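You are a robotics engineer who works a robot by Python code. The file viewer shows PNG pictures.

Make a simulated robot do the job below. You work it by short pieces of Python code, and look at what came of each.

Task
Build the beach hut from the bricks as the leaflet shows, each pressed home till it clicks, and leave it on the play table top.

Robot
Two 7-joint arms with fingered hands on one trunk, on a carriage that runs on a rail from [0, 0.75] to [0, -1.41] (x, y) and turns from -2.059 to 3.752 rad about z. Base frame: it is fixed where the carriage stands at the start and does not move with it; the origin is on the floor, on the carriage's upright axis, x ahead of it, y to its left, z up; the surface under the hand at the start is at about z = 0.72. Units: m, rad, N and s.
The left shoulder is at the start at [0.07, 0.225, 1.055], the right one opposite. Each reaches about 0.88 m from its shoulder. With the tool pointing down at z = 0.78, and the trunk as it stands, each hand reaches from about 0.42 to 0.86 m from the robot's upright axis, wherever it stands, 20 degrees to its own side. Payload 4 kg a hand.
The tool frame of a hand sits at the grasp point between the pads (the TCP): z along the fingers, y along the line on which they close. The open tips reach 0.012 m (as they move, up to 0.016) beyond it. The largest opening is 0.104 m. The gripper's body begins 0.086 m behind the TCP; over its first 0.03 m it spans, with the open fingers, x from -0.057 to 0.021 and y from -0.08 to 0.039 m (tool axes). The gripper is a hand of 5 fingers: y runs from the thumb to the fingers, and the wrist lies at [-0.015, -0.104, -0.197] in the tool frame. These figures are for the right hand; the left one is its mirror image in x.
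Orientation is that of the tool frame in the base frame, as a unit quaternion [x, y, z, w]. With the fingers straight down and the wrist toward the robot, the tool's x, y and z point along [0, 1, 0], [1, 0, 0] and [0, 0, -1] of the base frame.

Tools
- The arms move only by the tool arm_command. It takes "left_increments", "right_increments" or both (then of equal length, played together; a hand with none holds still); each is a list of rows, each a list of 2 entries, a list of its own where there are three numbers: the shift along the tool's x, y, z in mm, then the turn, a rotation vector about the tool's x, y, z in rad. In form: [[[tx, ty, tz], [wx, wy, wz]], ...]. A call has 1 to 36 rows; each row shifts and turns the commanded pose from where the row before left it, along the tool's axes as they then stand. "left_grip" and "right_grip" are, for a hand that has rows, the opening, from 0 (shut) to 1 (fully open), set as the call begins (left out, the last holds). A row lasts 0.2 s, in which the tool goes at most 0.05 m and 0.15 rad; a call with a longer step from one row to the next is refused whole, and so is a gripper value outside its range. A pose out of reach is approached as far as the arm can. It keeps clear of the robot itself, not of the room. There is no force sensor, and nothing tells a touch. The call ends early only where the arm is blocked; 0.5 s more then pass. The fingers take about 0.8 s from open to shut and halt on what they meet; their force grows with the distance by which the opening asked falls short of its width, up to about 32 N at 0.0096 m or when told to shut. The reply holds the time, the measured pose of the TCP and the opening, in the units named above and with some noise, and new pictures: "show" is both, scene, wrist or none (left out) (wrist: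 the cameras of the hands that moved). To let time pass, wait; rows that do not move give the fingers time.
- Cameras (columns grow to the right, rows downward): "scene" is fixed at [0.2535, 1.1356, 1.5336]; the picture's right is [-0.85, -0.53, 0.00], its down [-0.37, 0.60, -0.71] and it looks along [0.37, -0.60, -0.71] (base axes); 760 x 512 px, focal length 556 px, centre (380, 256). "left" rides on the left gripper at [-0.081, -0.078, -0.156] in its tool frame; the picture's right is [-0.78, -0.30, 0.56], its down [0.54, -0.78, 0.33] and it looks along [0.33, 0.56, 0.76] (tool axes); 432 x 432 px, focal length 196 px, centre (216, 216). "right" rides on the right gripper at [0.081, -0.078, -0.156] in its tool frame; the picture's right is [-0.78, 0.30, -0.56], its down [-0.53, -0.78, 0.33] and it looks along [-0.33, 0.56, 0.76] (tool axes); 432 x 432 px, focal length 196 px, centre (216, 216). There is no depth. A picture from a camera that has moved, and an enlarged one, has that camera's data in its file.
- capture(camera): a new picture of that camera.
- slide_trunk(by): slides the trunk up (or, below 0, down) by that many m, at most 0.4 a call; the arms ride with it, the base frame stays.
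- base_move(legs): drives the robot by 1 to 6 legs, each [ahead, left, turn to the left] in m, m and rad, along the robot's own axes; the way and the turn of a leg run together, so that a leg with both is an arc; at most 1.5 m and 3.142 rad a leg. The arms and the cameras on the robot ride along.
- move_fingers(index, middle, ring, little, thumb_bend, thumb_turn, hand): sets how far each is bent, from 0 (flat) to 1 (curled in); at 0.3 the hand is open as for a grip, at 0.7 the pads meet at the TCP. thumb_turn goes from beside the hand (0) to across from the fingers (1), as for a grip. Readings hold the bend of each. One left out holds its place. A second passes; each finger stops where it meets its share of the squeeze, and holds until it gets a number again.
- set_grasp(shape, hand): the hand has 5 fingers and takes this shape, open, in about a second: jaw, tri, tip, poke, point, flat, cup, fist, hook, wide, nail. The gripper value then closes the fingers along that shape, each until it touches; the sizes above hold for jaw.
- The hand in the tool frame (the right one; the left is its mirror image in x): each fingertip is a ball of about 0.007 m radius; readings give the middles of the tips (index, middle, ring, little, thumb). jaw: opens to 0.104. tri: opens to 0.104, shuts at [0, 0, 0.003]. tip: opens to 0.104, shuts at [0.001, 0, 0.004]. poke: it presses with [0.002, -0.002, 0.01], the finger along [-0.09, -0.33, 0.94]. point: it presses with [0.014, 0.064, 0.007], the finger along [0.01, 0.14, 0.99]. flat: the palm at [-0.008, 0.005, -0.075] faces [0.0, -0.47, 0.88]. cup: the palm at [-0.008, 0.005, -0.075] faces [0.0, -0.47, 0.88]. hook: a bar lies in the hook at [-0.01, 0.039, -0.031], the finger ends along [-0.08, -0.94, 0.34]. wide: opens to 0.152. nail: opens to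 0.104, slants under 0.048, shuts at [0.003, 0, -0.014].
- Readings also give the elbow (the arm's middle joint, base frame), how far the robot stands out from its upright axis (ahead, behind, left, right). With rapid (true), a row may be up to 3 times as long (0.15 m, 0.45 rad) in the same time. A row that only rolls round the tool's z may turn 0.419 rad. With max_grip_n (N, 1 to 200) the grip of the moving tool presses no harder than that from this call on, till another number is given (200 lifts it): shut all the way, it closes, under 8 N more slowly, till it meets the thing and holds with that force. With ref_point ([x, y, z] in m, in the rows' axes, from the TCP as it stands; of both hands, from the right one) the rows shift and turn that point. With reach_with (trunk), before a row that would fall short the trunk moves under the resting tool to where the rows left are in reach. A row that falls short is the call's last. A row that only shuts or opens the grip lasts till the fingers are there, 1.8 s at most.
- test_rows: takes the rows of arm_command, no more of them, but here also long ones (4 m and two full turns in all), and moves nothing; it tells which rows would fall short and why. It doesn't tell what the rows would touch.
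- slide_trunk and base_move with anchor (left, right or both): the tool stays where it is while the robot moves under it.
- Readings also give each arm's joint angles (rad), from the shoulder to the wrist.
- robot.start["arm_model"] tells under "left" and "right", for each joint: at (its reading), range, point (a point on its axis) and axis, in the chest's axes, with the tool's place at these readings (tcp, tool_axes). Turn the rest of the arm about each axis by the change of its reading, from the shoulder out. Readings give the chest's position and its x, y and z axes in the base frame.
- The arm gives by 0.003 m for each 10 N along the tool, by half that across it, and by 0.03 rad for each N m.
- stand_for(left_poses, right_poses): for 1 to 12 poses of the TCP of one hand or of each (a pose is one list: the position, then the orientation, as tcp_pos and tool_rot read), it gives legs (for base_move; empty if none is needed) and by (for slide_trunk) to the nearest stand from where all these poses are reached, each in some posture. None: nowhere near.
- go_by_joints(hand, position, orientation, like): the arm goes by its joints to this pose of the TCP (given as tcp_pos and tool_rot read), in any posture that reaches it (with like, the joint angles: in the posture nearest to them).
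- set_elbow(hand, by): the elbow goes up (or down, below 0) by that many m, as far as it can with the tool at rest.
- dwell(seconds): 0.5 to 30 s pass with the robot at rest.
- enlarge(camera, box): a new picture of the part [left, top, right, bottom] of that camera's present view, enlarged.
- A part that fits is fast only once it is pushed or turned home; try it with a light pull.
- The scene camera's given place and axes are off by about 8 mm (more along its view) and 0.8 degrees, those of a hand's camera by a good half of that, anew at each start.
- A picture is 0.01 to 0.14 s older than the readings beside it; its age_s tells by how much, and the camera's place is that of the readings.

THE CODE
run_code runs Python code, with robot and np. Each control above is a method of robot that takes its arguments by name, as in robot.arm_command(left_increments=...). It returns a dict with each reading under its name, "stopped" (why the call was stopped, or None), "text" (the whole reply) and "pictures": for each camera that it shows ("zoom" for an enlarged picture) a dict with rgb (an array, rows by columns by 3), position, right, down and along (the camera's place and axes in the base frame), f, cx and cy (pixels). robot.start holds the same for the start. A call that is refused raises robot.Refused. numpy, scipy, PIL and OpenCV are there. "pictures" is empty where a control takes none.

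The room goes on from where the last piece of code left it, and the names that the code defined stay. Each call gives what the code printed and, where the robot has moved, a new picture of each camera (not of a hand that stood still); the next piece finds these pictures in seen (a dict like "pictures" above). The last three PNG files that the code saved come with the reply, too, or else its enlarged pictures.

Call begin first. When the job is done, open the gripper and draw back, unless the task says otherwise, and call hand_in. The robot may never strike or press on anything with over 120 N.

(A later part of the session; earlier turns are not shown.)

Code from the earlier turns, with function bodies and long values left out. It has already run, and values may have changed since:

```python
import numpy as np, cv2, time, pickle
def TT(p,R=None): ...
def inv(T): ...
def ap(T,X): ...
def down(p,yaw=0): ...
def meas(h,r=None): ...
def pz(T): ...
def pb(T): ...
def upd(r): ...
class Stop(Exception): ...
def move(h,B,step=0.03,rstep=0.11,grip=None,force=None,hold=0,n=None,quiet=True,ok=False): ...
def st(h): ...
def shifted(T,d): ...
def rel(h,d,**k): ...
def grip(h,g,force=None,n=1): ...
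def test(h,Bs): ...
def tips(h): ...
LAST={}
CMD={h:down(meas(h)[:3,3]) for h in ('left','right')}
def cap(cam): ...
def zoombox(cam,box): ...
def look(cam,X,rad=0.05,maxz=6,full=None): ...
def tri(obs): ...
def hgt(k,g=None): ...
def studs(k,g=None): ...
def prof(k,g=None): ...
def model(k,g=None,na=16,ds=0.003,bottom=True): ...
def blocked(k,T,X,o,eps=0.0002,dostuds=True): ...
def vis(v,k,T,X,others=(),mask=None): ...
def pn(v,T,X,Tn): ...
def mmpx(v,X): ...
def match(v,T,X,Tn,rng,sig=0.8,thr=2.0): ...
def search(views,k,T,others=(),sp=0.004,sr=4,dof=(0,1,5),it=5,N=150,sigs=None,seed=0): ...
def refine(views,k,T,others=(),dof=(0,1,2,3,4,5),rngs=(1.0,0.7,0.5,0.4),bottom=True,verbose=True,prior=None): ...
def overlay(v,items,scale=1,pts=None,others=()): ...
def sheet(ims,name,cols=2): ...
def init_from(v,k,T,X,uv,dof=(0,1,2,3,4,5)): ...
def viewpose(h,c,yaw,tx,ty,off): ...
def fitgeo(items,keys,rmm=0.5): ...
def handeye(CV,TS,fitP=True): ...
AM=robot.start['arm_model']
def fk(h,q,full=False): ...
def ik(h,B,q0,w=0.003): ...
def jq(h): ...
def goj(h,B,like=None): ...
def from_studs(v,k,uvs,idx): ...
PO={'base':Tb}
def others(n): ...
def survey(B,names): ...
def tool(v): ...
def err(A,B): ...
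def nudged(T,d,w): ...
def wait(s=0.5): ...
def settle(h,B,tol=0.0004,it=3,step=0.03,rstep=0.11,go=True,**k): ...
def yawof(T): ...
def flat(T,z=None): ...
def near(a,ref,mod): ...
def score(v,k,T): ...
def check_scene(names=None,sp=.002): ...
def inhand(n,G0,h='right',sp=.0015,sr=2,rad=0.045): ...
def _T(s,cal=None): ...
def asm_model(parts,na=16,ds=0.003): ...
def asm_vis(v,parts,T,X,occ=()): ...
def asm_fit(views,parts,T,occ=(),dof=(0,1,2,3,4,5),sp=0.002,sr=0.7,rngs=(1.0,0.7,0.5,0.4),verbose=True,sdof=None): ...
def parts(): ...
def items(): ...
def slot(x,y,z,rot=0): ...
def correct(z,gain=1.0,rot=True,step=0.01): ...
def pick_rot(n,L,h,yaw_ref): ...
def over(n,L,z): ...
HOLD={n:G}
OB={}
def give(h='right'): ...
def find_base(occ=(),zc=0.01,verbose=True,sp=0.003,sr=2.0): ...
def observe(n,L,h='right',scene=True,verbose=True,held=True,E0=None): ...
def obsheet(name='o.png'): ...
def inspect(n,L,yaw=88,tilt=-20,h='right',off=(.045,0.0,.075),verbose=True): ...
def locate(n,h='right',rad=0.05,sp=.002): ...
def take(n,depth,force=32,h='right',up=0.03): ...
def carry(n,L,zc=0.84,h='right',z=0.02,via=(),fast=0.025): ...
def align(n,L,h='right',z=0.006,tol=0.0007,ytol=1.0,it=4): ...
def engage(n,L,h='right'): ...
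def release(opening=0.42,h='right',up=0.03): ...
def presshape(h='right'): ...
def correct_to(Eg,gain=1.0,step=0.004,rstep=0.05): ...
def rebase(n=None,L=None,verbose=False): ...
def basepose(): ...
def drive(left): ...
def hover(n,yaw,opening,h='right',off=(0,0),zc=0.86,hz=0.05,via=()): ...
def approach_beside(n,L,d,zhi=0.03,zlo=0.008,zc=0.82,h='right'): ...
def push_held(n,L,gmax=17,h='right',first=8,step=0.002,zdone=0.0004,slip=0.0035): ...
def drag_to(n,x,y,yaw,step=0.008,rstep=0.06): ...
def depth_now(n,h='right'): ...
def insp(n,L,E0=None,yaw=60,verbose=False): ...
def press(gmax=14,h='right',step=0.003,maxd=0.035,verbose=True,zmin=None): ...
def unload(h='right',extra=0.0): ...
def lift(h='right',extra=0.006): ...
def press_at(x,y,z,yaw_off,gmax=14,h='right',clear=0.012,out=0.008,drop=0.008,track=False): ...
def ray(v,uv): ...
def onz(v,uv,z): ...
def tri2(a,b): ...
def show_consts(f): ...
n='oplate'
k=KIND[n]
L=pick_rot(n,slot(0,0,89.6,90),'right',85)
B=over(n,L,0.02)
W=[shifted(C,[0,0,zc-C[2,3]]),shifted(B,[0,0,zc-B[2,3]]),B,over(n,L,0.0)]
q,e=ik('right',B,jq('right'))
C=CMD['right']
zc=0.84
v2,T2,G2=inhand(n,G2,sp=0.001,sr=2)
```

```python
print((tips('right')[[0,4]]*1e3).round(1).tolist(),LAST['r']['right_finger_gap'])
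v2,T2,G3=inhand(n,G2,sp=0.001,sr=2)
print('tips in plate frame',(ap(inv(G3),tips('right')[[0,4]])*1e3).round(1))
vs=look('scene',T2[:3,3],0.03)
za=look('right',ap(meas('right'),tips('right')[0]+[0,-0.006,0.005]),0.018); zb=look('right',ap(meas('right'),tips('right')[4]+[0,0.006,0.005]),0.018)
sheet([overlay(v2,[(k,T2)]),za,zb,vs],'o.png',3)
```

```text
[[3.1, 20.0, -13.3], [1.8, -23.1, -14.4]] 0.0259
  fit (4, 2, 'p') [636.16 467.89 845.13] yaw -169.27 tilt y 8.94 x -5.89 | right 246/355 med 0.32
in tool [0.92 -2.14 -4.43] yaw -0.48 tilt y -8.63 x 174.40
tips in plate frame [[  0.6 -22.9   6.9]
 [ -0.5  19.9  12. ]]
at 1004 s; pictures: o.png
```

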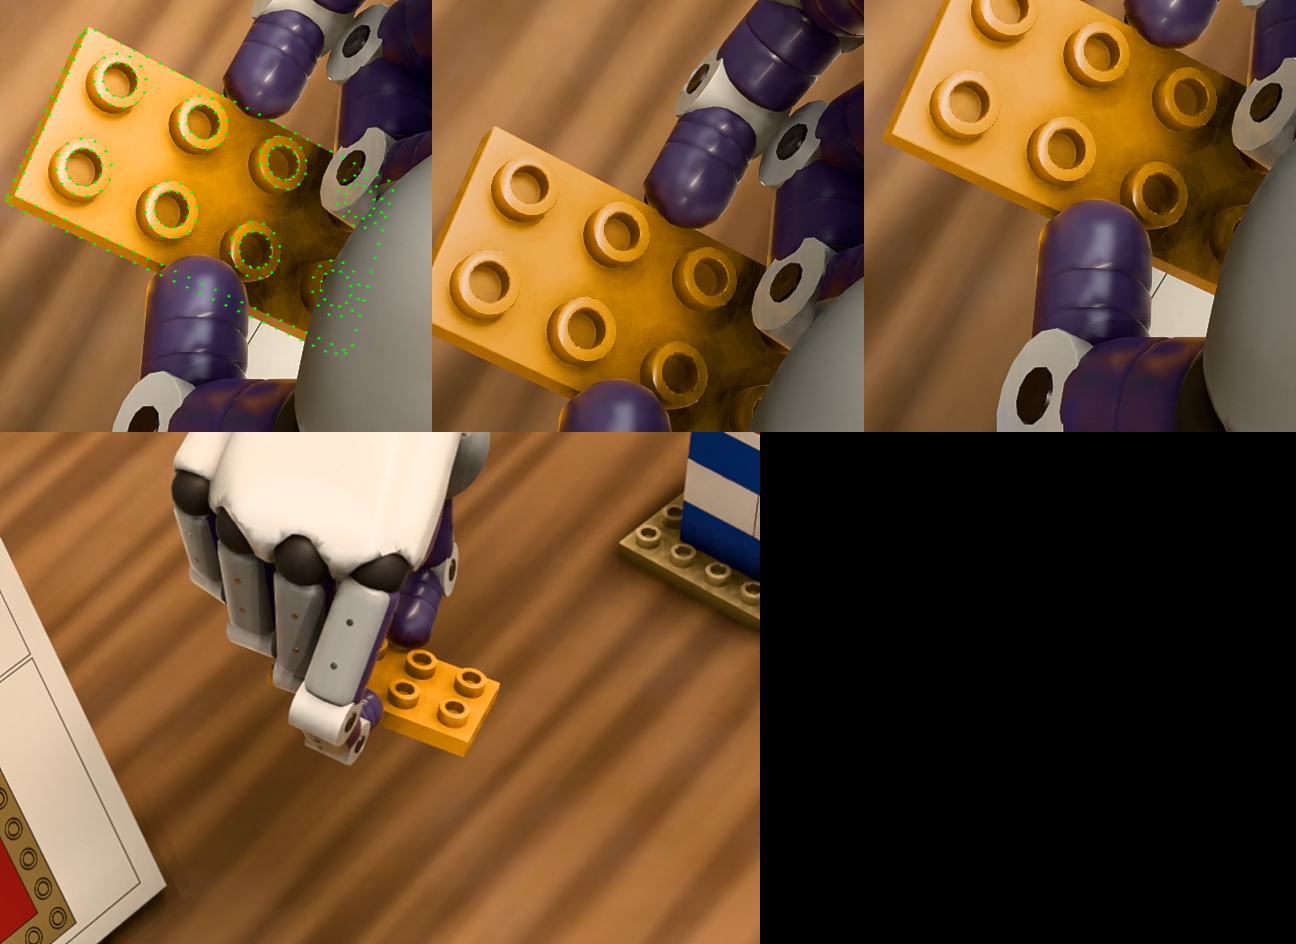

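```python
def chk(tag=''):
    global G2,T2,v2
    v2,T2,G2=inhand(n,G2,sp=0.001,sr=2.5); HOLD[n]=G2
    print(tag,'tips in plate',(ap(inv(G2),tips('right')[[0,4]])*1e3).round(1).tolist(),LAST['r']['right_finger_gap'])
C=CMD['right']
move('right',[shifted(C,[0,0,-0.002]),shifted(C,[0,0,0.732-C[2,3]]),shifted(C,[0,0,0.730-C[2,3]])],step=0.005,hold=1); wait(); chk('down')
sheet([overlay(v2,[(k,T2)])],'o.png',3)
```

```text
fit (4, 2, 'p') [636.13 470.18 736.79] yaw -170.23 tilt y 9.23 x -3.90 | right 240/355 med 0.27
in tool [0.78 -1.80 -4.51] yaw 0.54 tilt y -8.98 x 176.36
down tips in plate [[0.8, -22.2, 8.3], [-0.5, 19.8, 10.4]] 0.0258
at 1009 s; pictures: scene, right, o.png
```

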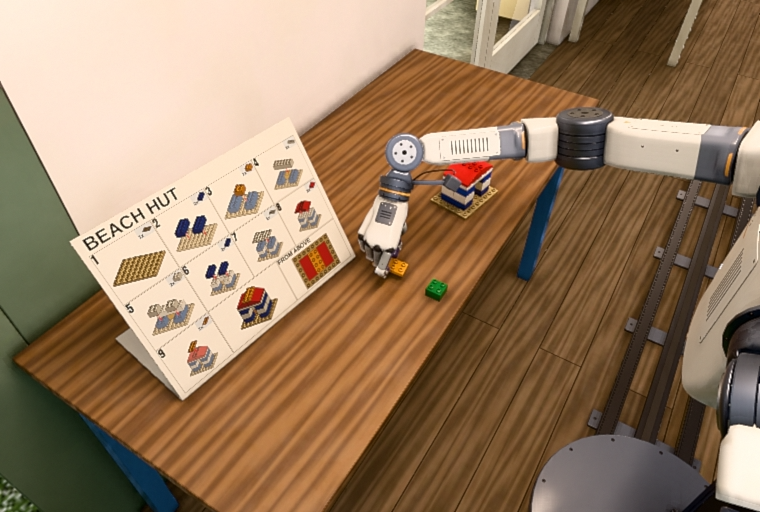

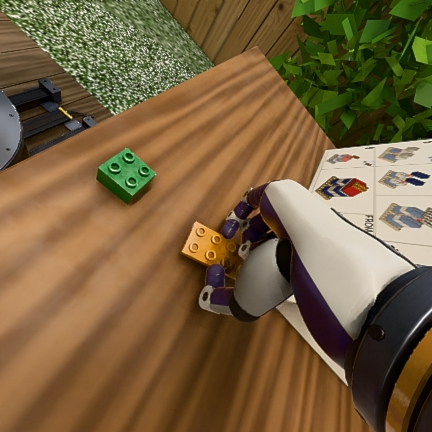

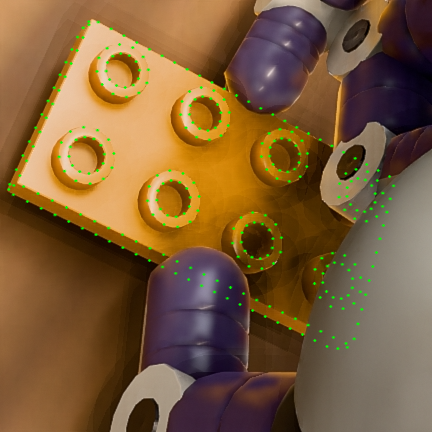

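```python
move('right',down([0.61,0.42,0.730],92),step=0.008,rstep=0.04,hold=1); wait(); chk('a')
move('right',down([0.59,0.375,0.730],85),step=0.008,rstep=0.04,hold=1); wait(); chk('b')
rel('right',[0,0,0.02],step=0.006,hold=1); wait(); chk('up')
rel('right',[0,0,-0.02],step=0.006,hold=1); wait(); chk('dn')
vs=look('scene',T2[:3,3],0.03); sheet([overlay(v2,[(k,T2)]),vs],'o.png',3)
```

```text
fit (4, 2, 'p') [609.28 420.35 735.67] yaw -177.43 tilt y 9.96 x -2.91 | right 244/355 med 0.32
in tool [0.37 -1.68 -4.47] yaw -0.63 tilt y -9.75 x 177.02
a tips in plate [[-0.5, -22.2, 7.9], [0.2, 20.0, 10.3]] 0.0258
  fit (4, 2, 'p') [588.19 374.65 734.93] yaw 175.89 tilt y 10.28 x -2.94 | right 241/355 med 0.31
in tool [0.38 -1.71 -4.48] yaw -0.67 tilt y -10.04 x 177.02
b tips in plate [[-0.5, -22.3, 7.9], [0.1, 20.0, 10.3]] 0.0258
  fit (4, 2, 'p') [590.34 374.08 754.92] yaw 175.73 tilt y 10.42 x -3.15 | right 244/355 med 0.29
in tool [0.31 -1.62 -4.37] yaw -0.68 tilt y -10.12 x 176.95
up tips in plate [[-0.5, -22.2, 8.0], [0.2, 20.0, 10.5]] 0.0258
  fit (4, 2, 'p') [588.88 374.59 734.78] yaw 175.81 tilt y 10.33 x -3.07 | right 243/355 med 0.31
in tool [0.36 -1.68 -4.41] yaw -0.72 tilt y -10.05 x 177.00
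dn tips in plate [[-0.5, -22.2, 8.0], [0.2, 20.0, 10.4]] 0.0258
at 1018 s; pictures: scene, right, o.png
```

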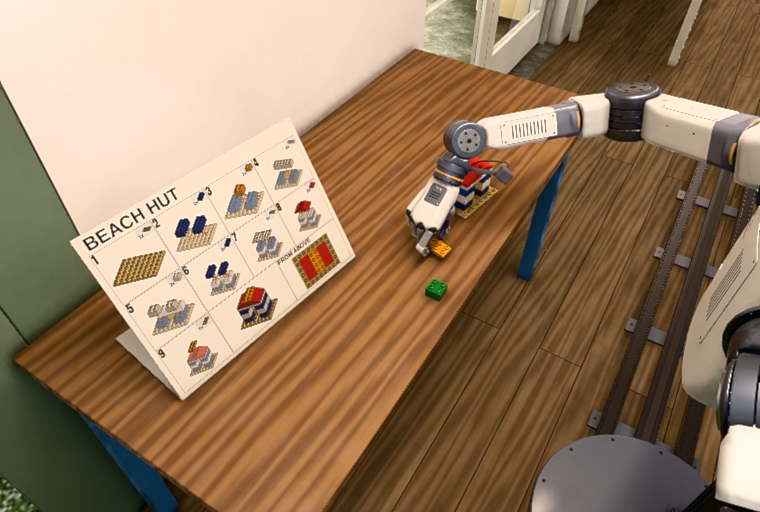

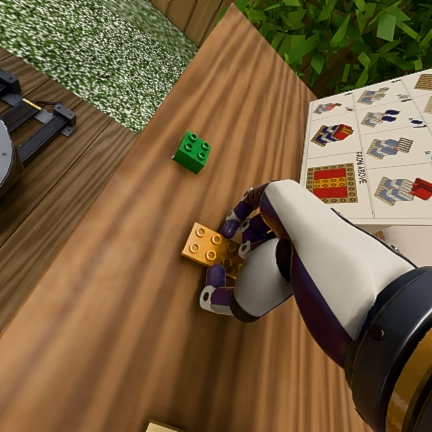

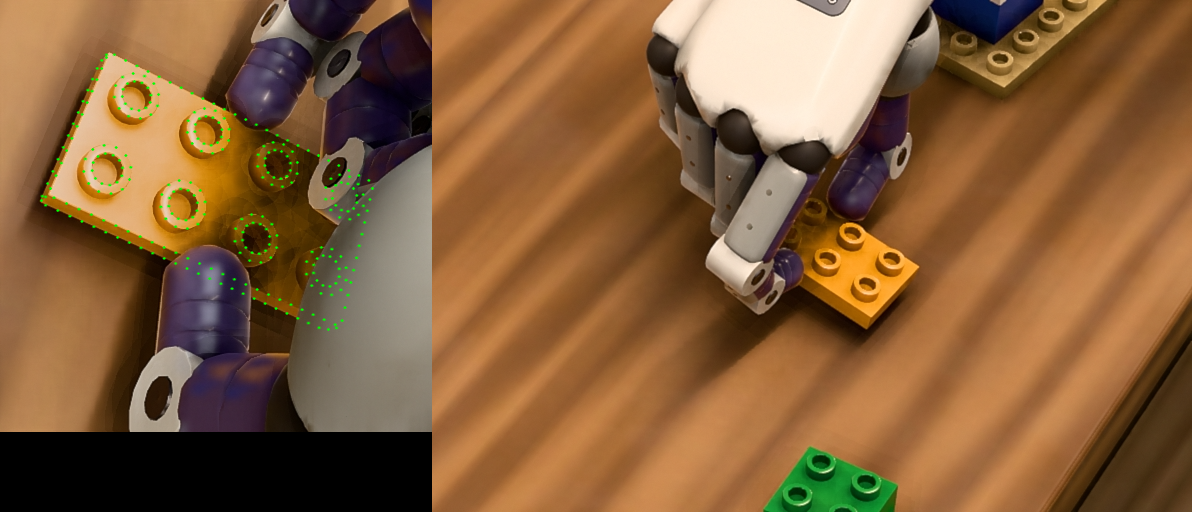

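```python
B=over(n,L,0.02); C=CMD['right']; print(pz(B))
A1=TT(C[:3,3]+[0,0,0.006],B[:3,:3]); zc=0.838
W=[A1,shifted(A1,[0,0,zc-A1[2,3]]),shifted(B,[0,0,zc-B[2,3]]),B,over(n,L,0.0)]
tx=test('right',W); print(tx)
if 'every row' not in tx: raise Stop(tx)
move('right',A1,step=0.004,rstep=0.03,hold=1); wait(); chk('level')
if abs(G2[2,3]+0.0044)>0.0007: raise Stop('moved in grip')
move('right',[shifted(A1,[0,0,0.002]),shifted(W[1],[0,0,-0.002]),W[1]],step=0.005,hold=1); wait(); chk('up')
if abs(G2[2,3]+0.0044)>0.0007: raise Stop('moved in grip')
B=over(n,L,0.02)
move('right',shifted(B,[0,0,zc-B[2,3]]),step=0.007,rstep=0.03,hold=1); move('right',B,step=0.004,hold=1); wait(); st('right')
E=observe(n,L); obsheet()
```

```text
[610.8 184.2 825.4] yaw 79.70 tilt y 3.13 x 10.01
every row is in reach
right fingertips at the last pose, as now bent (base frame): [[0.614, 0.205, 0.818], [0.629, 0.181, 0.86], [0.645, 0.177, 0.865], [0.657, 0.174, 0.868], [0.607, 0.164, 0.821]]
  fit (4, 2, 'p') [590.45 373.75 743.79] yaw 170.16 tilt y 0.25 x 0.44 | right 261/355 med 0.20
in tool [0.35 -1.69 -4.37] yaw -0.65 tilt y -10.25 x 177.11
level tips in plate [[-0.5, -22.2, 8.1], [0.1, 20.0, 10.4]] 0.0258
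  fit (4, 2, 'p') [588.77 374.50 842.98] yaw 170.25 tilt y 0.89 x 0.24 | right 260/355 med 0.23
in tool [0.27 -1.63 -4.26] yaw -0.62 tilt y -10.89 x 177.02
up tips in plate [[-0.6, -22.2, 8.2], [0.1, 20.0, 10.6]] 0.0258
right cmd [610.6 184.2 825.6] yaw 79.81 tilt y 3.10 x 10.86 | meas [610.8 184.2 826.7] yaw 79.46 tilt y 3.19 x 10.77 gap 0.0258 t 1032.9
  scene base [610.89 182.63 720.30] yaw -99.63 tilt y 0.00 x 0.00 frac 0.73
  asm [611.48 181.83 721.23] yaw -99.61 tilt y 0.00 x 0.00 | right 1034/1252 med 0.30; right 381/481 med 0.46
  fit (4, 2, 'p') [609.83 182.04 831.11] yaw 169.37 tilt y 0.44 x -0.06 | right 268/355 med 0.26; scene 242/345 med 0.53
  hand only [0.78 0.49 20.68] yaw -1.01 tilt y 0.48 x -0.31
ERR [0.95 0.76 21.21] yaw -1.01 tilt y 0.44 x -0.06 corners [21.5 21.  20.9 21.4] | hold [0.99 -2.12 -4.81] yaw 0.13 tilt y -11.09 x 176.65
at 1033 s; pictures: scene, right, o.png
```

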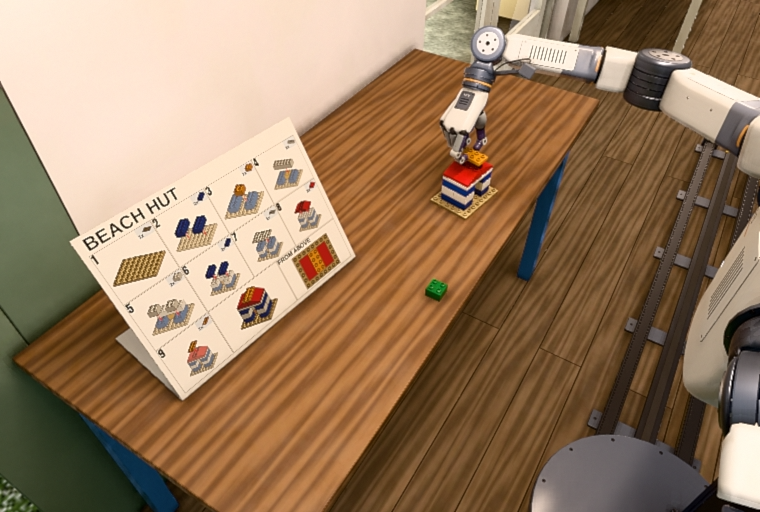

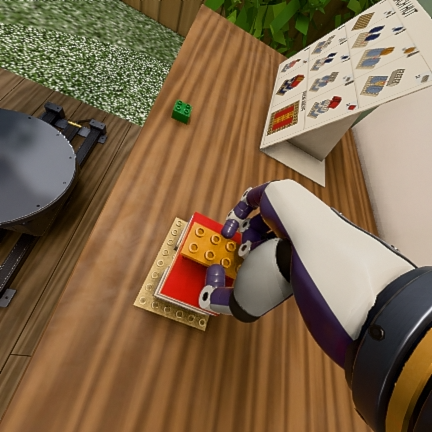

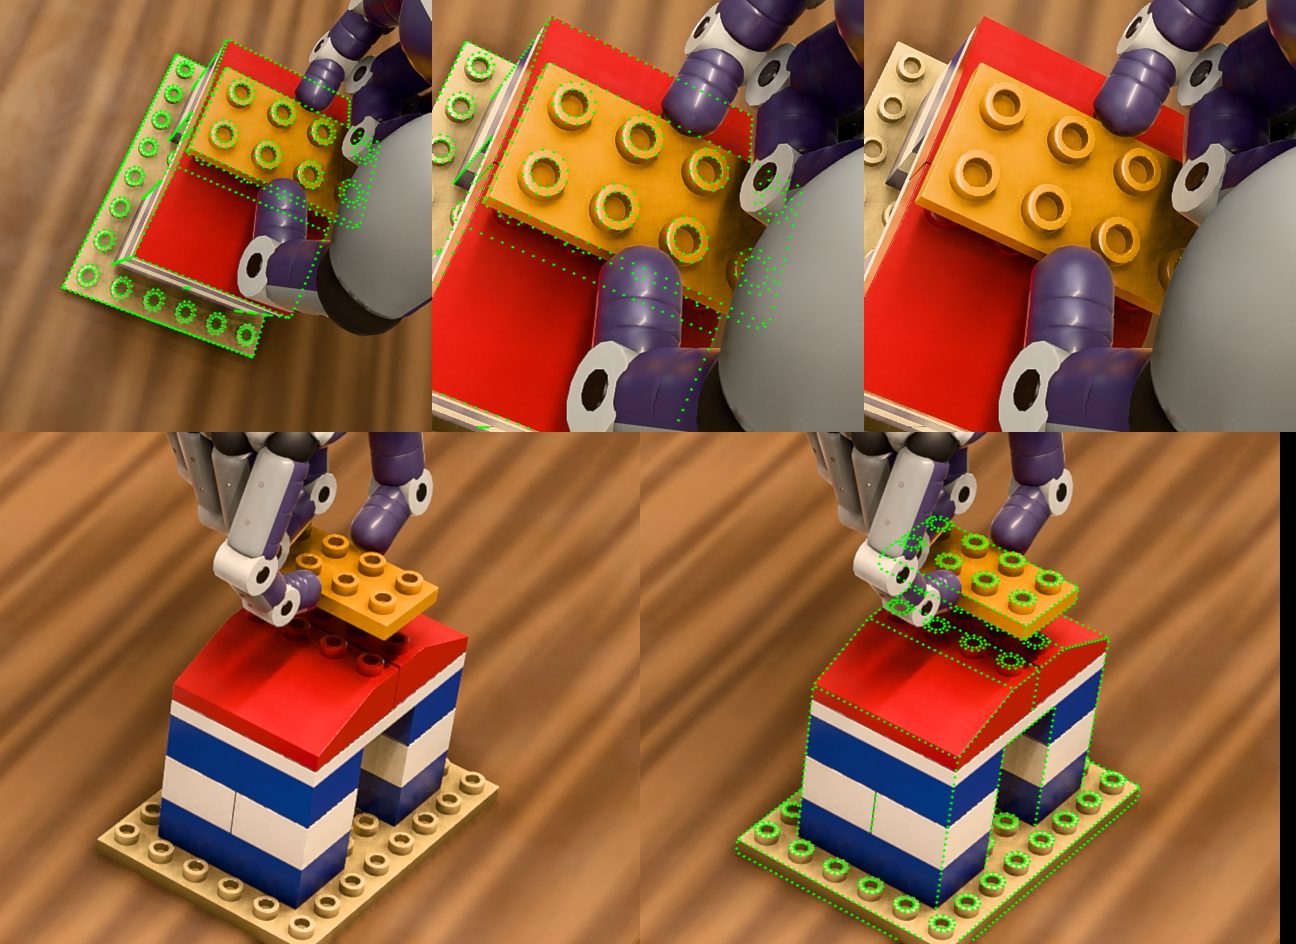

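```python
correct(0.010,gain=0.8,step=0.004); E=observe(n,L,verbose=False)
for i in range(5):
    correct(0.0058,gain=0.6,step=0.002); E=observe(n,L,verbose=False)
    if np.linalg.norm(E[:2,3])<0.0005 and abs(yawof(E))<0.6 and abs(E[2,3]-0.0058)<0.0012: break
obsheet()
```

```text
ERR [0.27 0.27 9.93] yaw 0.02 tilt y -0.16 x -0.15 corners [ 9.9 10.1 10.   9.8] | hold [0.96 -2.12 -4.80] yaw 0.16 tilt y -11.22 x 176.73
ERR [0.63 0.12 5.85] yaw 0.00 tilt y -0.14 x -0.04 corners [5.8 5.9 5.9 5.8] | hold [1.00 -2.11 -4.80] yaw 0.12 tilt y -11.13 x 176.62
ERR [-0.23 1.09 5.87] yaw -0.02 tilt y 0.32 x 0.30 corners [6.  5.6 5.8 6.1] | hold [0.95 -2.10 -4.78] yaw 0.18 tilt y -11.27 x 176.63
ERR [-0.21 -0.04 5.64] yaw 0.02 tilt y 0.04 x -0.22 corners [5.7 5.7 5.6 5.6] | hold [0.91 -2.07 -4.75] yaw 0.19 tilt y -11.41 x 176.60
at 1038 s; pictures: scene, right, o.png
```

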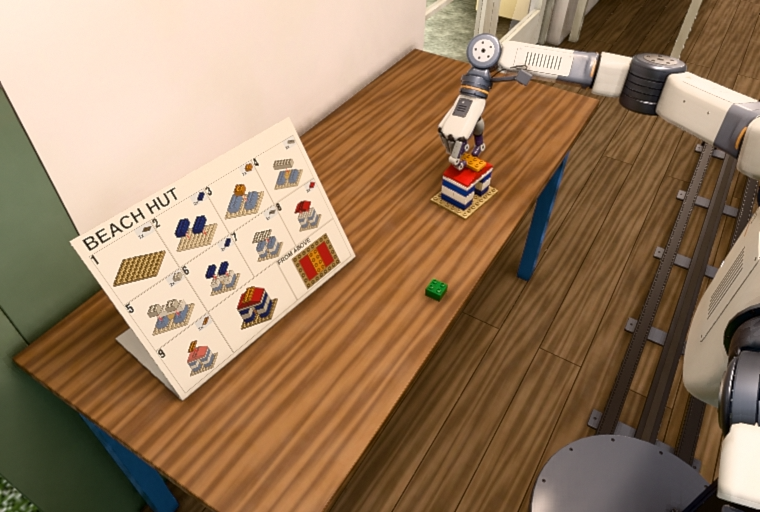

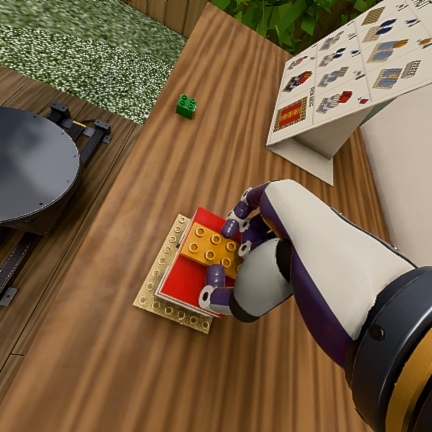

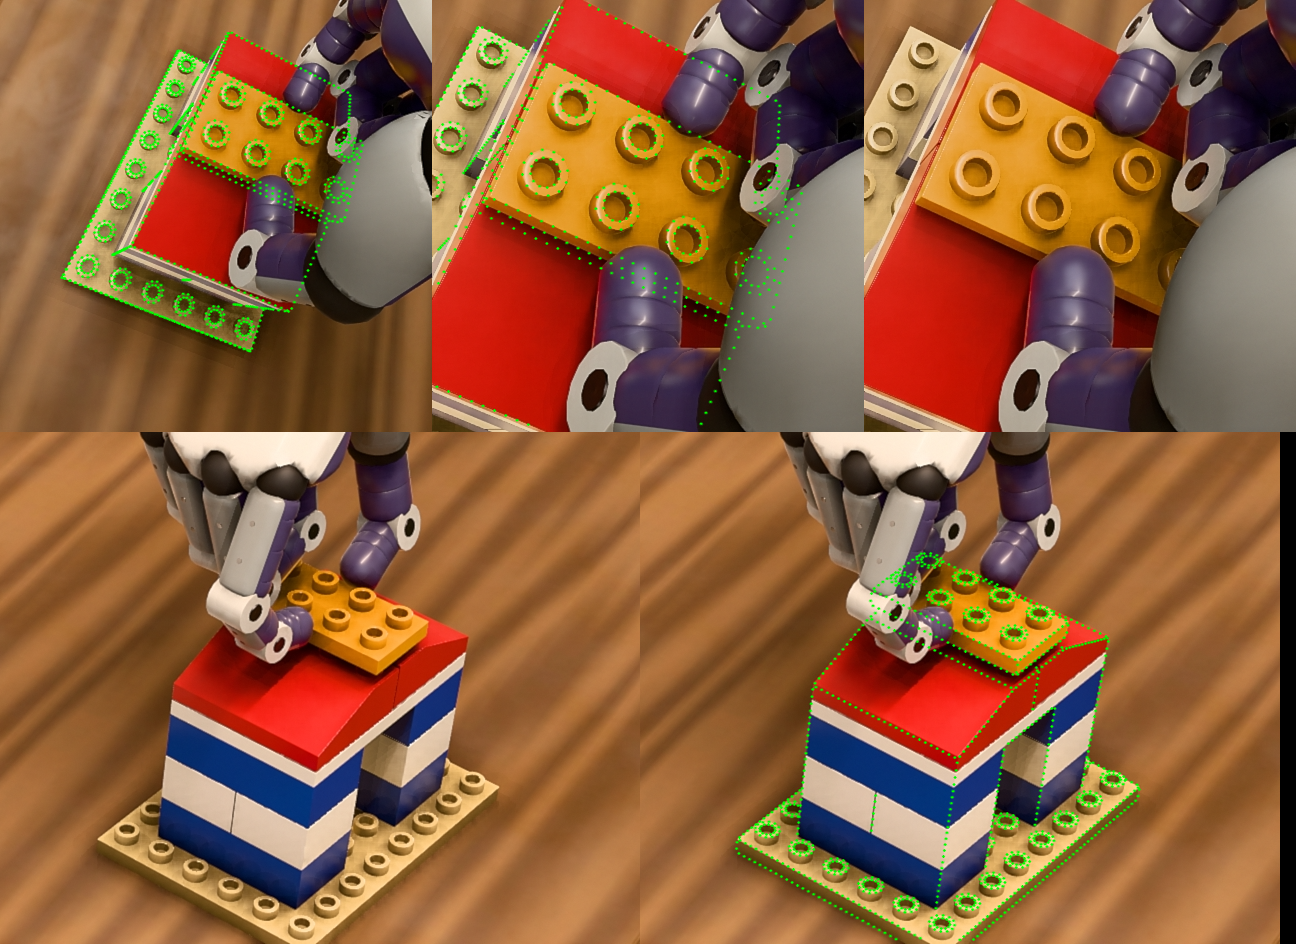

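```python
correct(0.0028,gain=0.3,step=0.0015); E=observe(n,L,verbose=False); print('give %.1f'%give('right'))
if E[2,3]>0.0038:
    rel('right',[0,0,-0.0012],step=0.0012,hold=1); wait(); E=observe(n,L,verbose=False); print('give %.1f'%give('right'))
obsheet()
```

```text
ERR [0.05 0.23 4.20] yaw -0.00 tilt y 0.01 x 0.45 corners [4.1 4.1 4.3 4.3] | hold [0.90 -1.96 -4.88] yaw 0.08 tilt y -11.15 x 177.22
give 2.0
ERR [0.06 0.21 4.17] yaw 0.02 tilt y 0.05 x 0.46 corners [4.1 4.  4.3 4.3] | hold [0.91 -1.92 -4.96] yaw 0.05 tilt y -11.16 x 177.26
give 3.1
at 1040 s; pictures: scene, o.png
```

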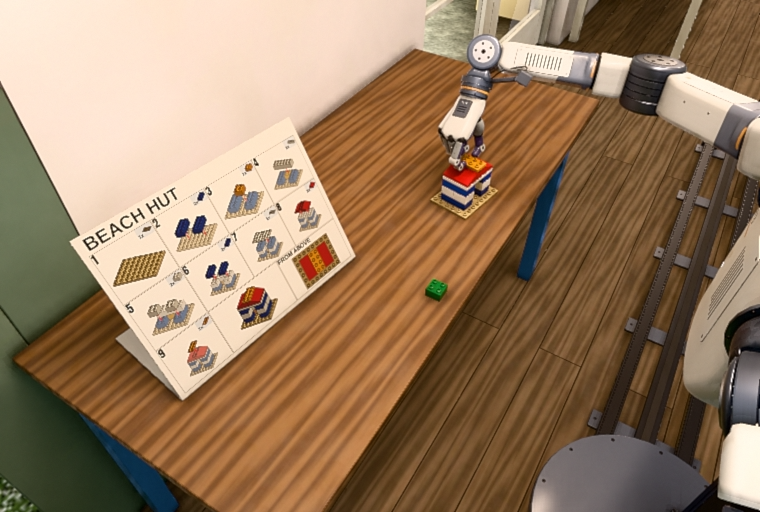

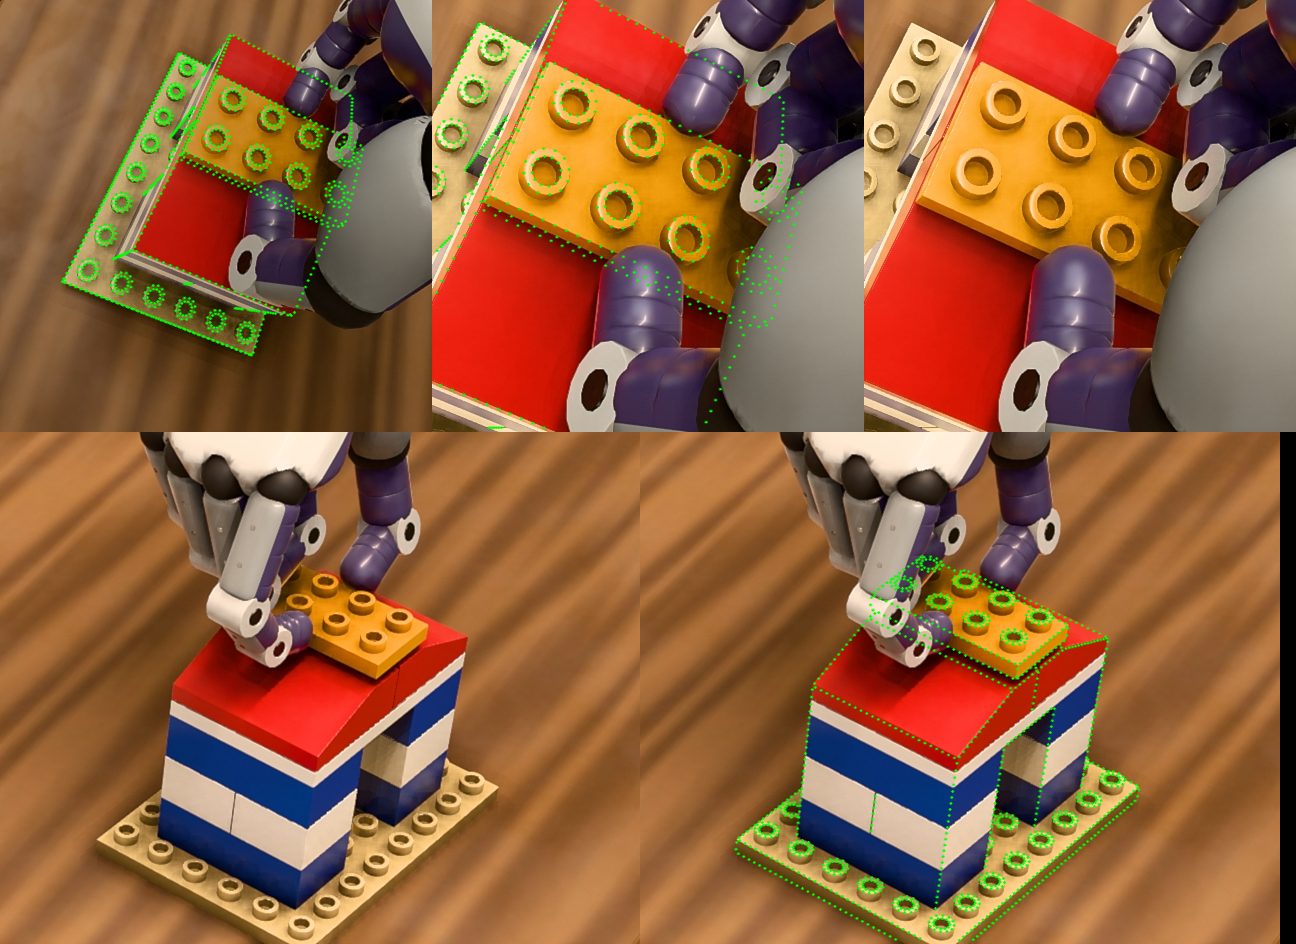

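```python
rel('right',[0,0,0.0018],step=0.001,hold=1); wait(); print('give %.1f'%give('right'))
grip('right',0.31); wait(); grip('right',0.42); wait(); print((tips('right')[[0,4]]*1e3).round(1).tolist())
E=observe(n,L,held=False,E0=TT([0,0,0.004]),verbose=False)
rel('right',[0,0,0.012],step=0.004); rel('right',[0,0,0.05],step=0.015,hold=1)
E=insp(n,L,E0=TT([0,0,0.004]),verbose=True); obsheet()
```

```text
give 1.6
[[1.4, 28.3, -13.8], [2.2, -30.0, -14.9]]
ERR [0.12 0.19 4.14] yaw 0.07 tilt y 0.02 x 0.38 corners [4.1 4.  4.2 4.3] 
  scene base [611.14 182.83 720.30] yaw -99.45 tilt y 0.00 x 0.00 frac 0.76
  asm [610.40 183.69 721.00] yaw -99.44 tilt y 0.00 x 0.00 | right 1128/1271 med 0.37; right 220/283 med 0.48
  fit (4, 2, 'p') [611.01 182.34 813.77] yaw 170.67 tilt y -0.21 x 0.45 | right 339/355 med 0.24; scene 302/344 med 0.36
  hand only [-0.23 0.00 3.08] yaw 0.13 tilt y -0.19 x 0.12
ERR [0.04 0.50 3.87] yaw 0.13 tilt y -0.21 x 0.45 corners [3.6 3.9 4.1 3.9]
at 1049 s; pictures: scene, right, o.png
```

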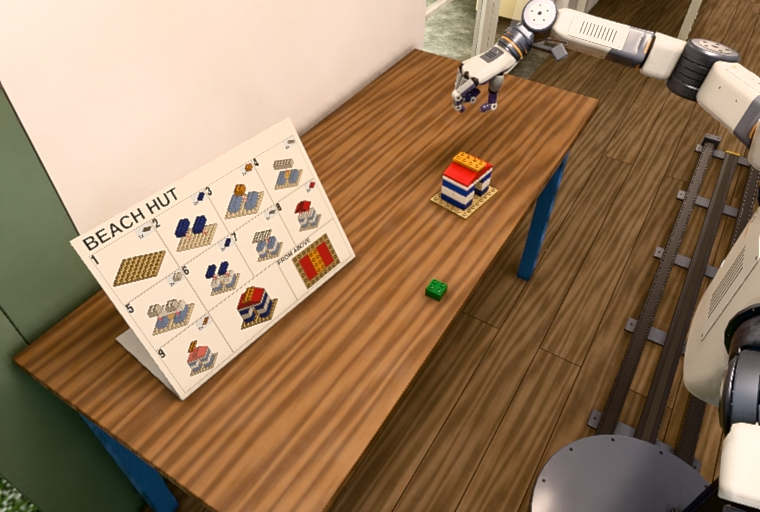

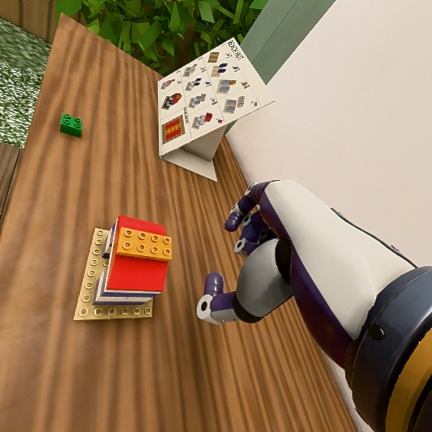

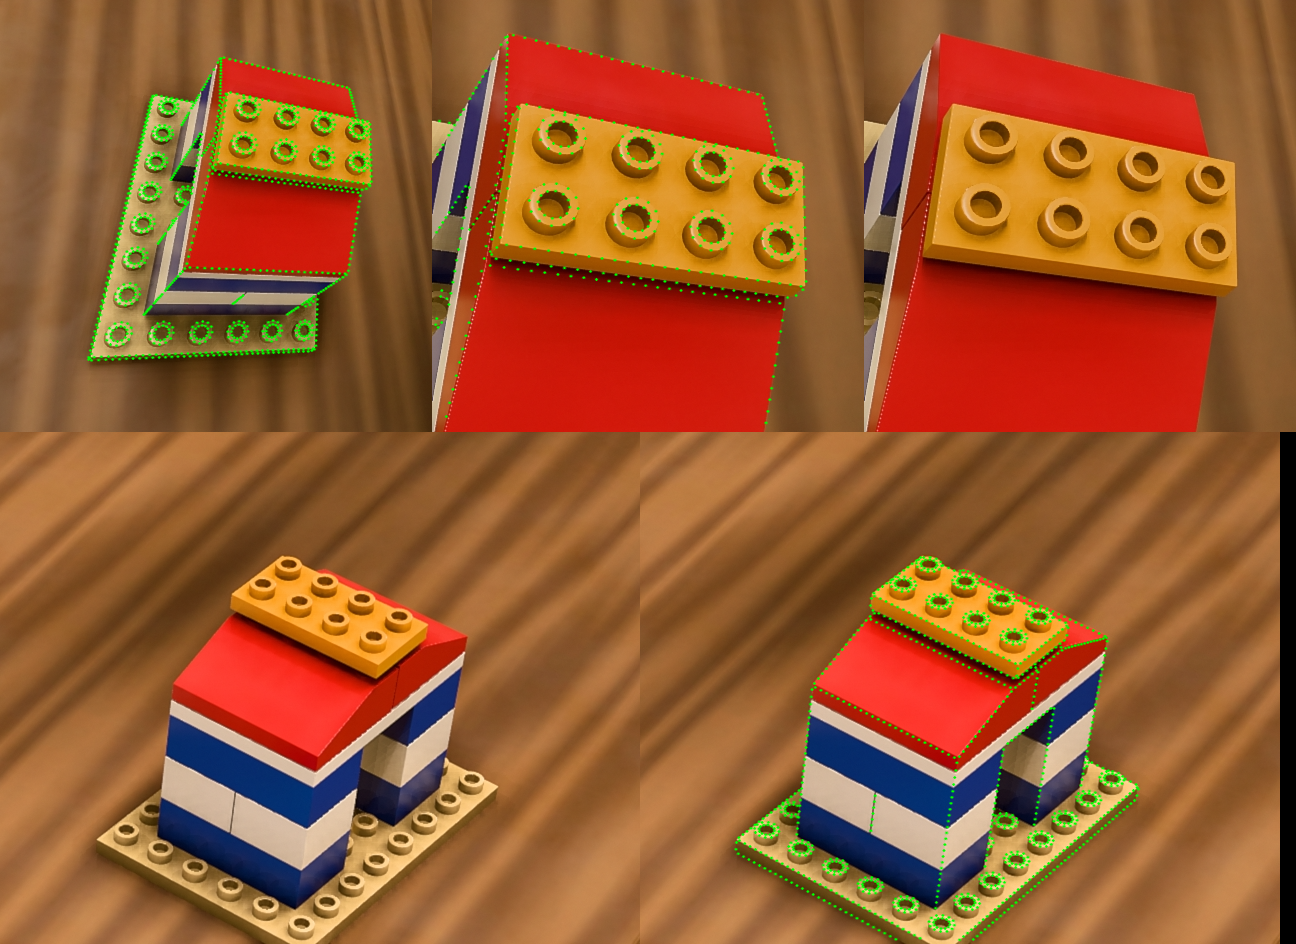

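```python
move('right',down([0.62,0.17,0.92],45),hold=1)
upd(robot.set_grasp(shape='tri',hand='right')); grip('right',0.04,force=24); wait()
drive(-0.25)
for h in('left','right'): CMD[h]=meas(h)
move('right',down([0.60,0.15,0.90],-9.5),hold=1); wait(); print((tips('right')*1e3).round(1).tolist(),jq('right'))
E=observe(n,L,held=False,E0=TT([0,0,0.0038]),verbose=False)
P=ap(PO['base'],np.array([0,8,103.6])*1e-3); yaw=yawof(PO['base'])+90
t=tips('right')[:2].mean(0); B=down(P+[0,0,0.0075+0.003],yaw)@TT(-t)
move('right',shifted(B,[0,0,0.012]),step=0.015,hold=1); settle('right',B,step=0.005,it=2,tol=0.0006); wait()
E=observe(n,L,held=False,E0=TT([0,0,0.0038]),verbose=False); obsheet()
print('tips in plate frame',(ap(inv(PO['base'])@OB['adj']@meas('right'),tips('right')[[0,1,4]])*1e3).round(1).tolist())
```

```text
[-0.30 468.60 0.00] yaw -0.06 tilt y 0.00 x 0.00 -> [1.90 224.00 0.00] yaw -0.11 tilt y 0.00 x 0.00
left cmd [295.6 804.3 949.1] yaw 9.92 tilt y -0.07 x -0.09 | meas [291.6 801.9 949.5] yaw 9.98 tilt y -0.07 x -0.09 gap 0.104 t 1056.7
right cmd [621.9 -75.2 920.0] yaw 44.94 tilt y 0.00 x 0.00 | meas [618.6 -78.9 920.4] yaw 44.82 tilt y -0.15 x -0.06 gap 0.0037 t 1056.7
[[9.3, 8.8, 3.9], [-9.2, 8.5, 4.3], [-25.1, -7.0, -55.3], [-36.2, -7.6, -61.3], [0.0, -10.5, 2.7]] [ 1.642  0.49  -1.546  1.751  1.005 -1.518  1.433]
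ERR [0.14 0.25 4.09] yaw 0.08 tilt y -0.16 x 0.40 corners [3.9 4.1 4.3 4.1] 
ERR [0.10 0.23 4.19] yaw 0.06 tilt y 0.07 x 0.47 corners [4.1 4.  4.3 4.4] 
tips in plate frame [[-7.7, 10.1, 111.2], [10.8, 9.9, 110.8], [1.7, -9.1, 112.5]]
at 1064 s; pictures: scene, right, left, o.png
```

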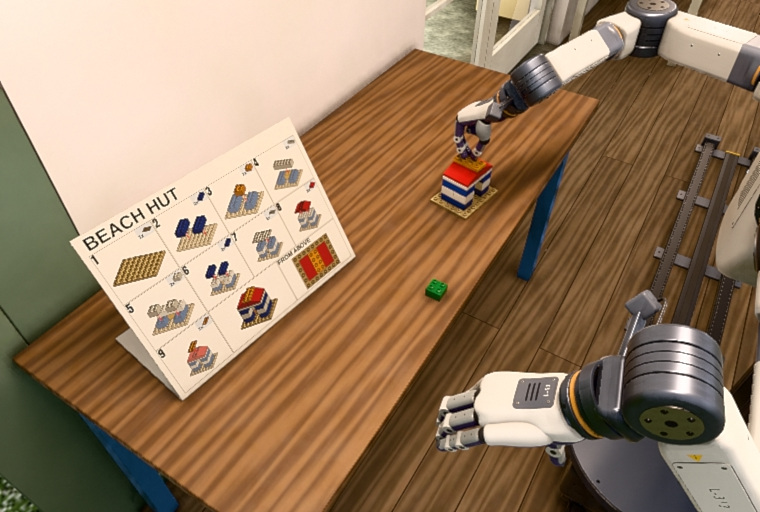

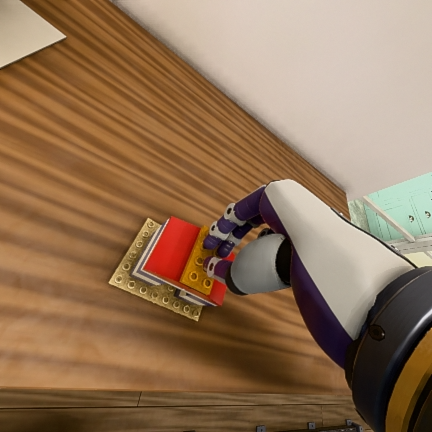

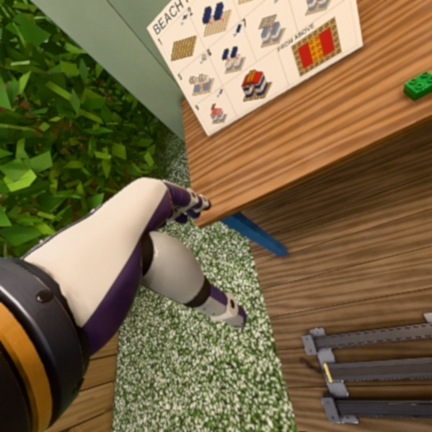

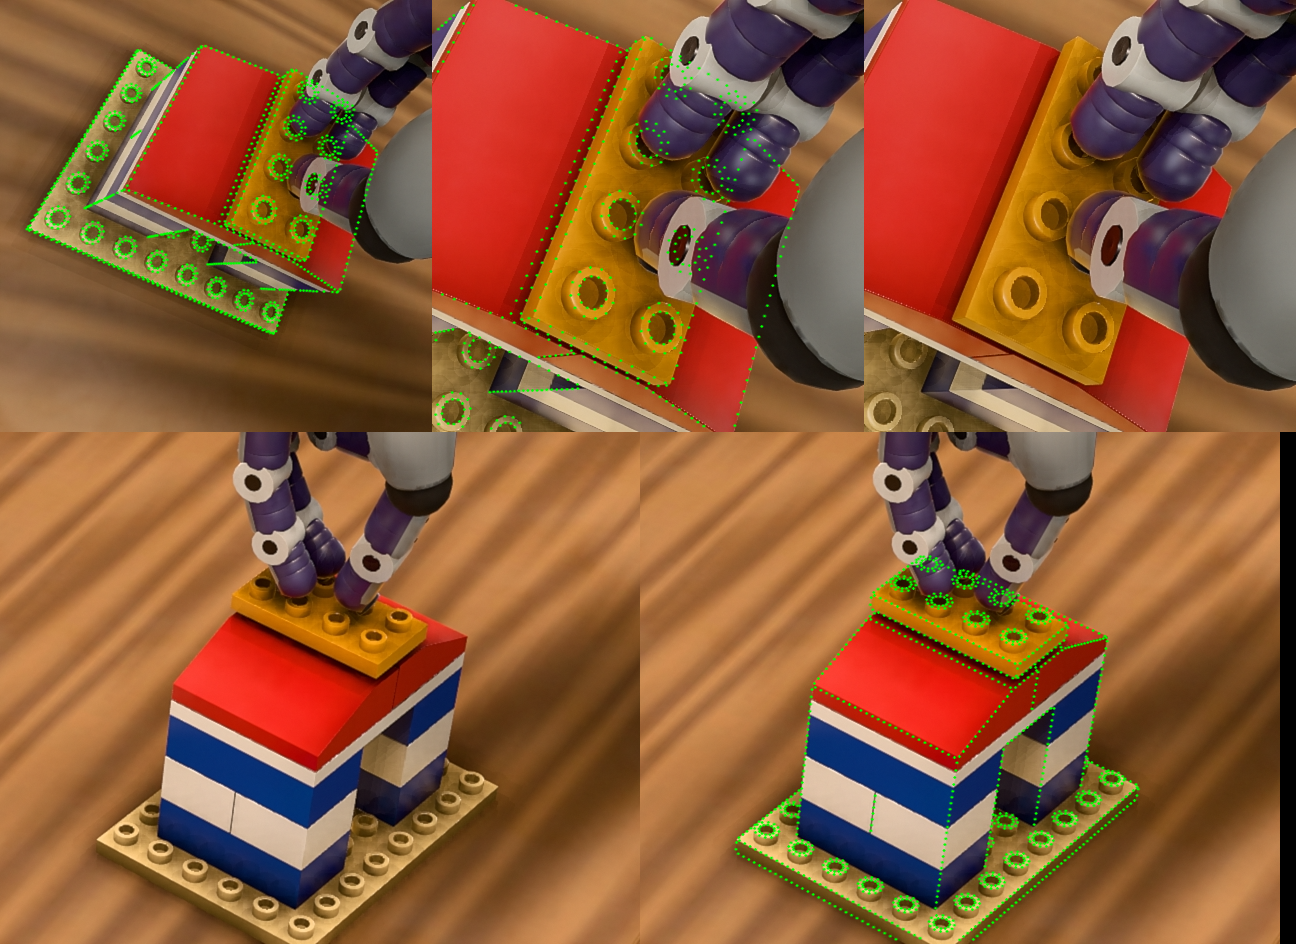

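```python
d=PO['base'][:3,:3]@np.array([-0.0013,-0.002,0.001]); rel('right',d,step=0.002,hold=1); wait()
for g in (4,9,13,17,19):
    press(g); wait(); E=observe(n,L,held=False,verbose=False)
    print('   tips',(ap(inv(PO['base'])@OB['adj']@meas('right'),tips('right')[[0,1,4]])*1e3).round(1).tolist())
    if np.linalg.norm(E[:2,3])>0.001 or abs(yawof(E))>1.2: print('OFF'); break
    if E[2,3]<0.0008: break
obsheet()
```

```text
press z/give: 834.7/-0.4 837.0/4.9
ERR [0.18 0.10 4.06] yaw 0.01 tilt y -0.11 x 2.14 corners [3.4 3.5 4.7 4.6] 
   tips [[-10.4, 8.0, 114.2], [8.3, 7.8, 112.7], [-0.8, -11.9, 114.1]]
  press z/give: 834.6/5.5 834.4/8.3 834.4/9.3
ERR [0.06 0.02 3.64] yaw 0.00 tilt y -0.37 x 1.30 corners [3.1 3.5 4.2 3.8] 
   tips [[-11.1, 9.9, 108.2], [6.8, 9.6, 108.2], [-2.0, -9.7, 109.3]]
  press z/give: 833.6/11.5 833.3/13.0
ERR [0.27 -0.21 2.79] yaw 0.32 tilt y -2.58 x 0.59 corners [1.2 4.1 4.4 1.5] 
   tips [[-11.4, 8.2, 107.2], [5.8, 8.1, 107.7], [-2.4, -11.4, 108.1]]
  press z/give: 833.3/16.0 832.7/16.7 831.9/16.9 831.5/17.5
ERR [0.14 -0.16 0.77] yaw 0.25 tilt y 0.16 x 0.16 corners [0.8 0.6 0.7 0.9] 
   tips [[-10.2, 7.1, 109.3], [7.2, 7.5, 108.5], [-1.4, -11.9, 109.3]]
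at 1076 s; pictures: scene, right, left, o.png
```

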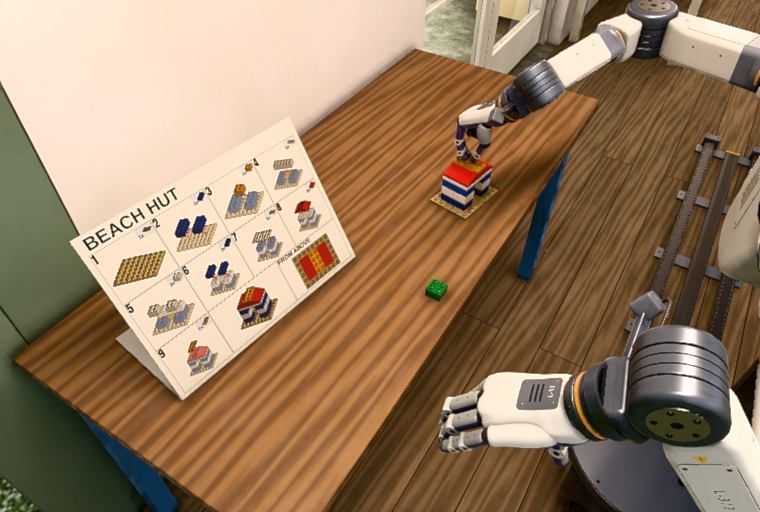

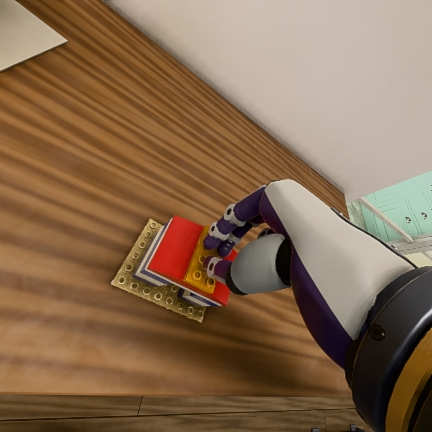

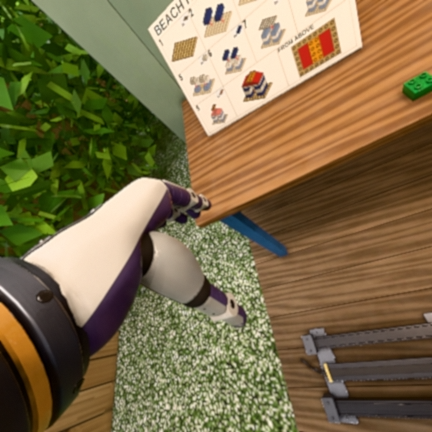

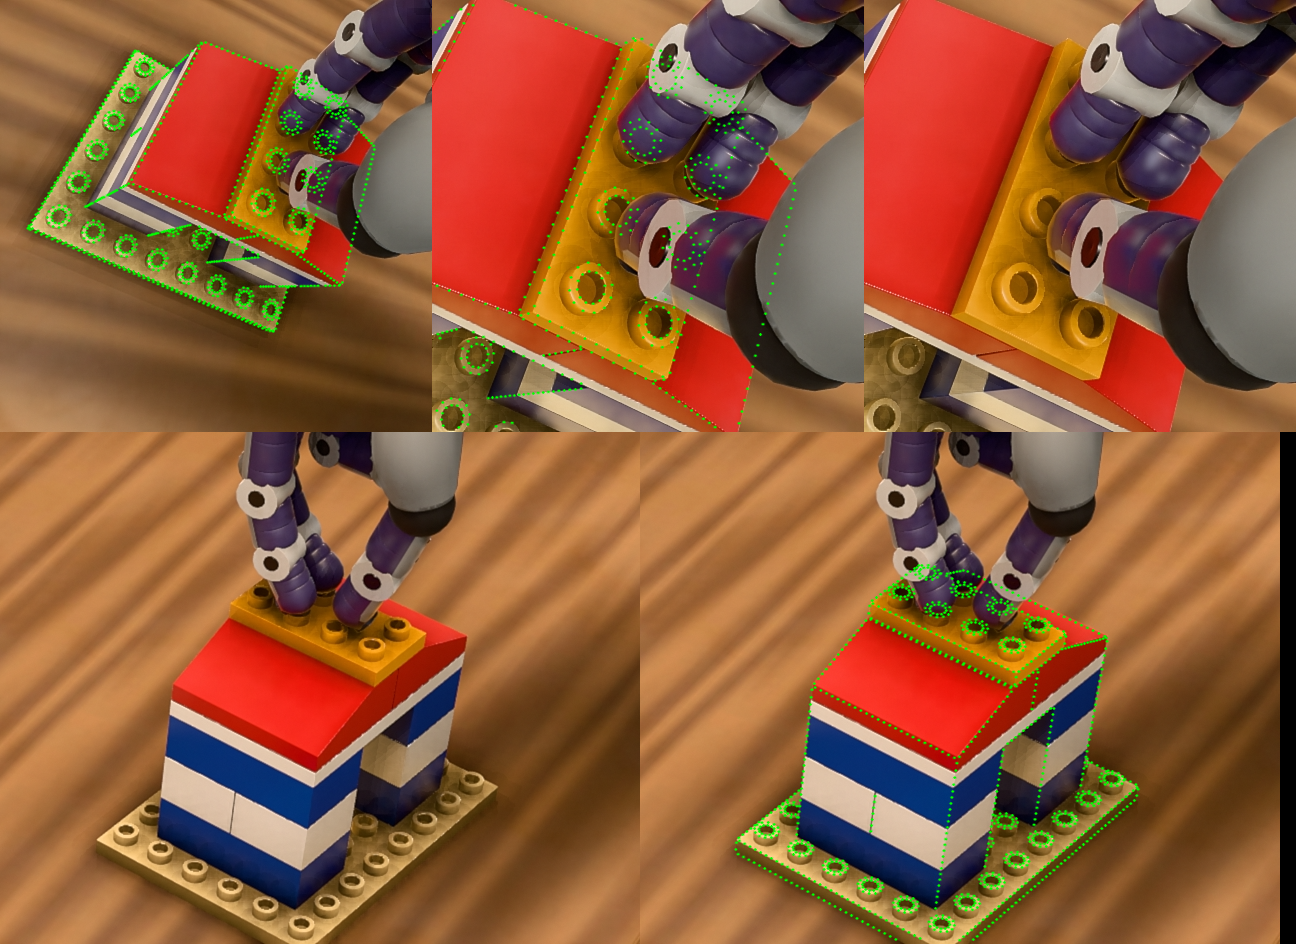

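```python
press(20.5); wait(); E=observe(n,L,held=False,verbose=False)
lift('right',0.03); rebase(n,L); print(pb(PO['base']))
E=insp(n,L,E0=TT([0,0,0.0005]),verbose=True); obsheet()
```

```text
press z/give: 832.7/20.8
ERR [0.16 -0.26 0.79] yaw 0.26 tilt y 0.10 x 0.24 corners [0.8 0.7 0.8 0.9] 
[611.10 182.89 720.30] yaw -99.40 tilt y 0.00 x 0.00
  scene base [611.11 182.91 720.30] yaw -99.42 tilt y 0.00 x 0.00 frac 0.78
  asm [611.70 184.41 721.46] yaw -99.41 tilt y 0.00 x 0.00 | right 1091/1238 med 0.38; right 245/292 med 0.46
  fit (4, 2, 'p') [611.02 182.67 810.09] yaw 170.83 tilt y -0.35 x 0.05 | right 328/340 med 0.19; scene 287/327 med 0.37
  hand only [-0.08 -0.03 -0.25] yaw 0.28 tilt y -0.39 x -0.18
ERR [0.05 0.25 0.19] yaw 0.24 tilt y -0.35 x 0.05 corners [-0.   0.4  0.4  0. ]
at 1086 s; pictures: scene, right, left, o.png
```

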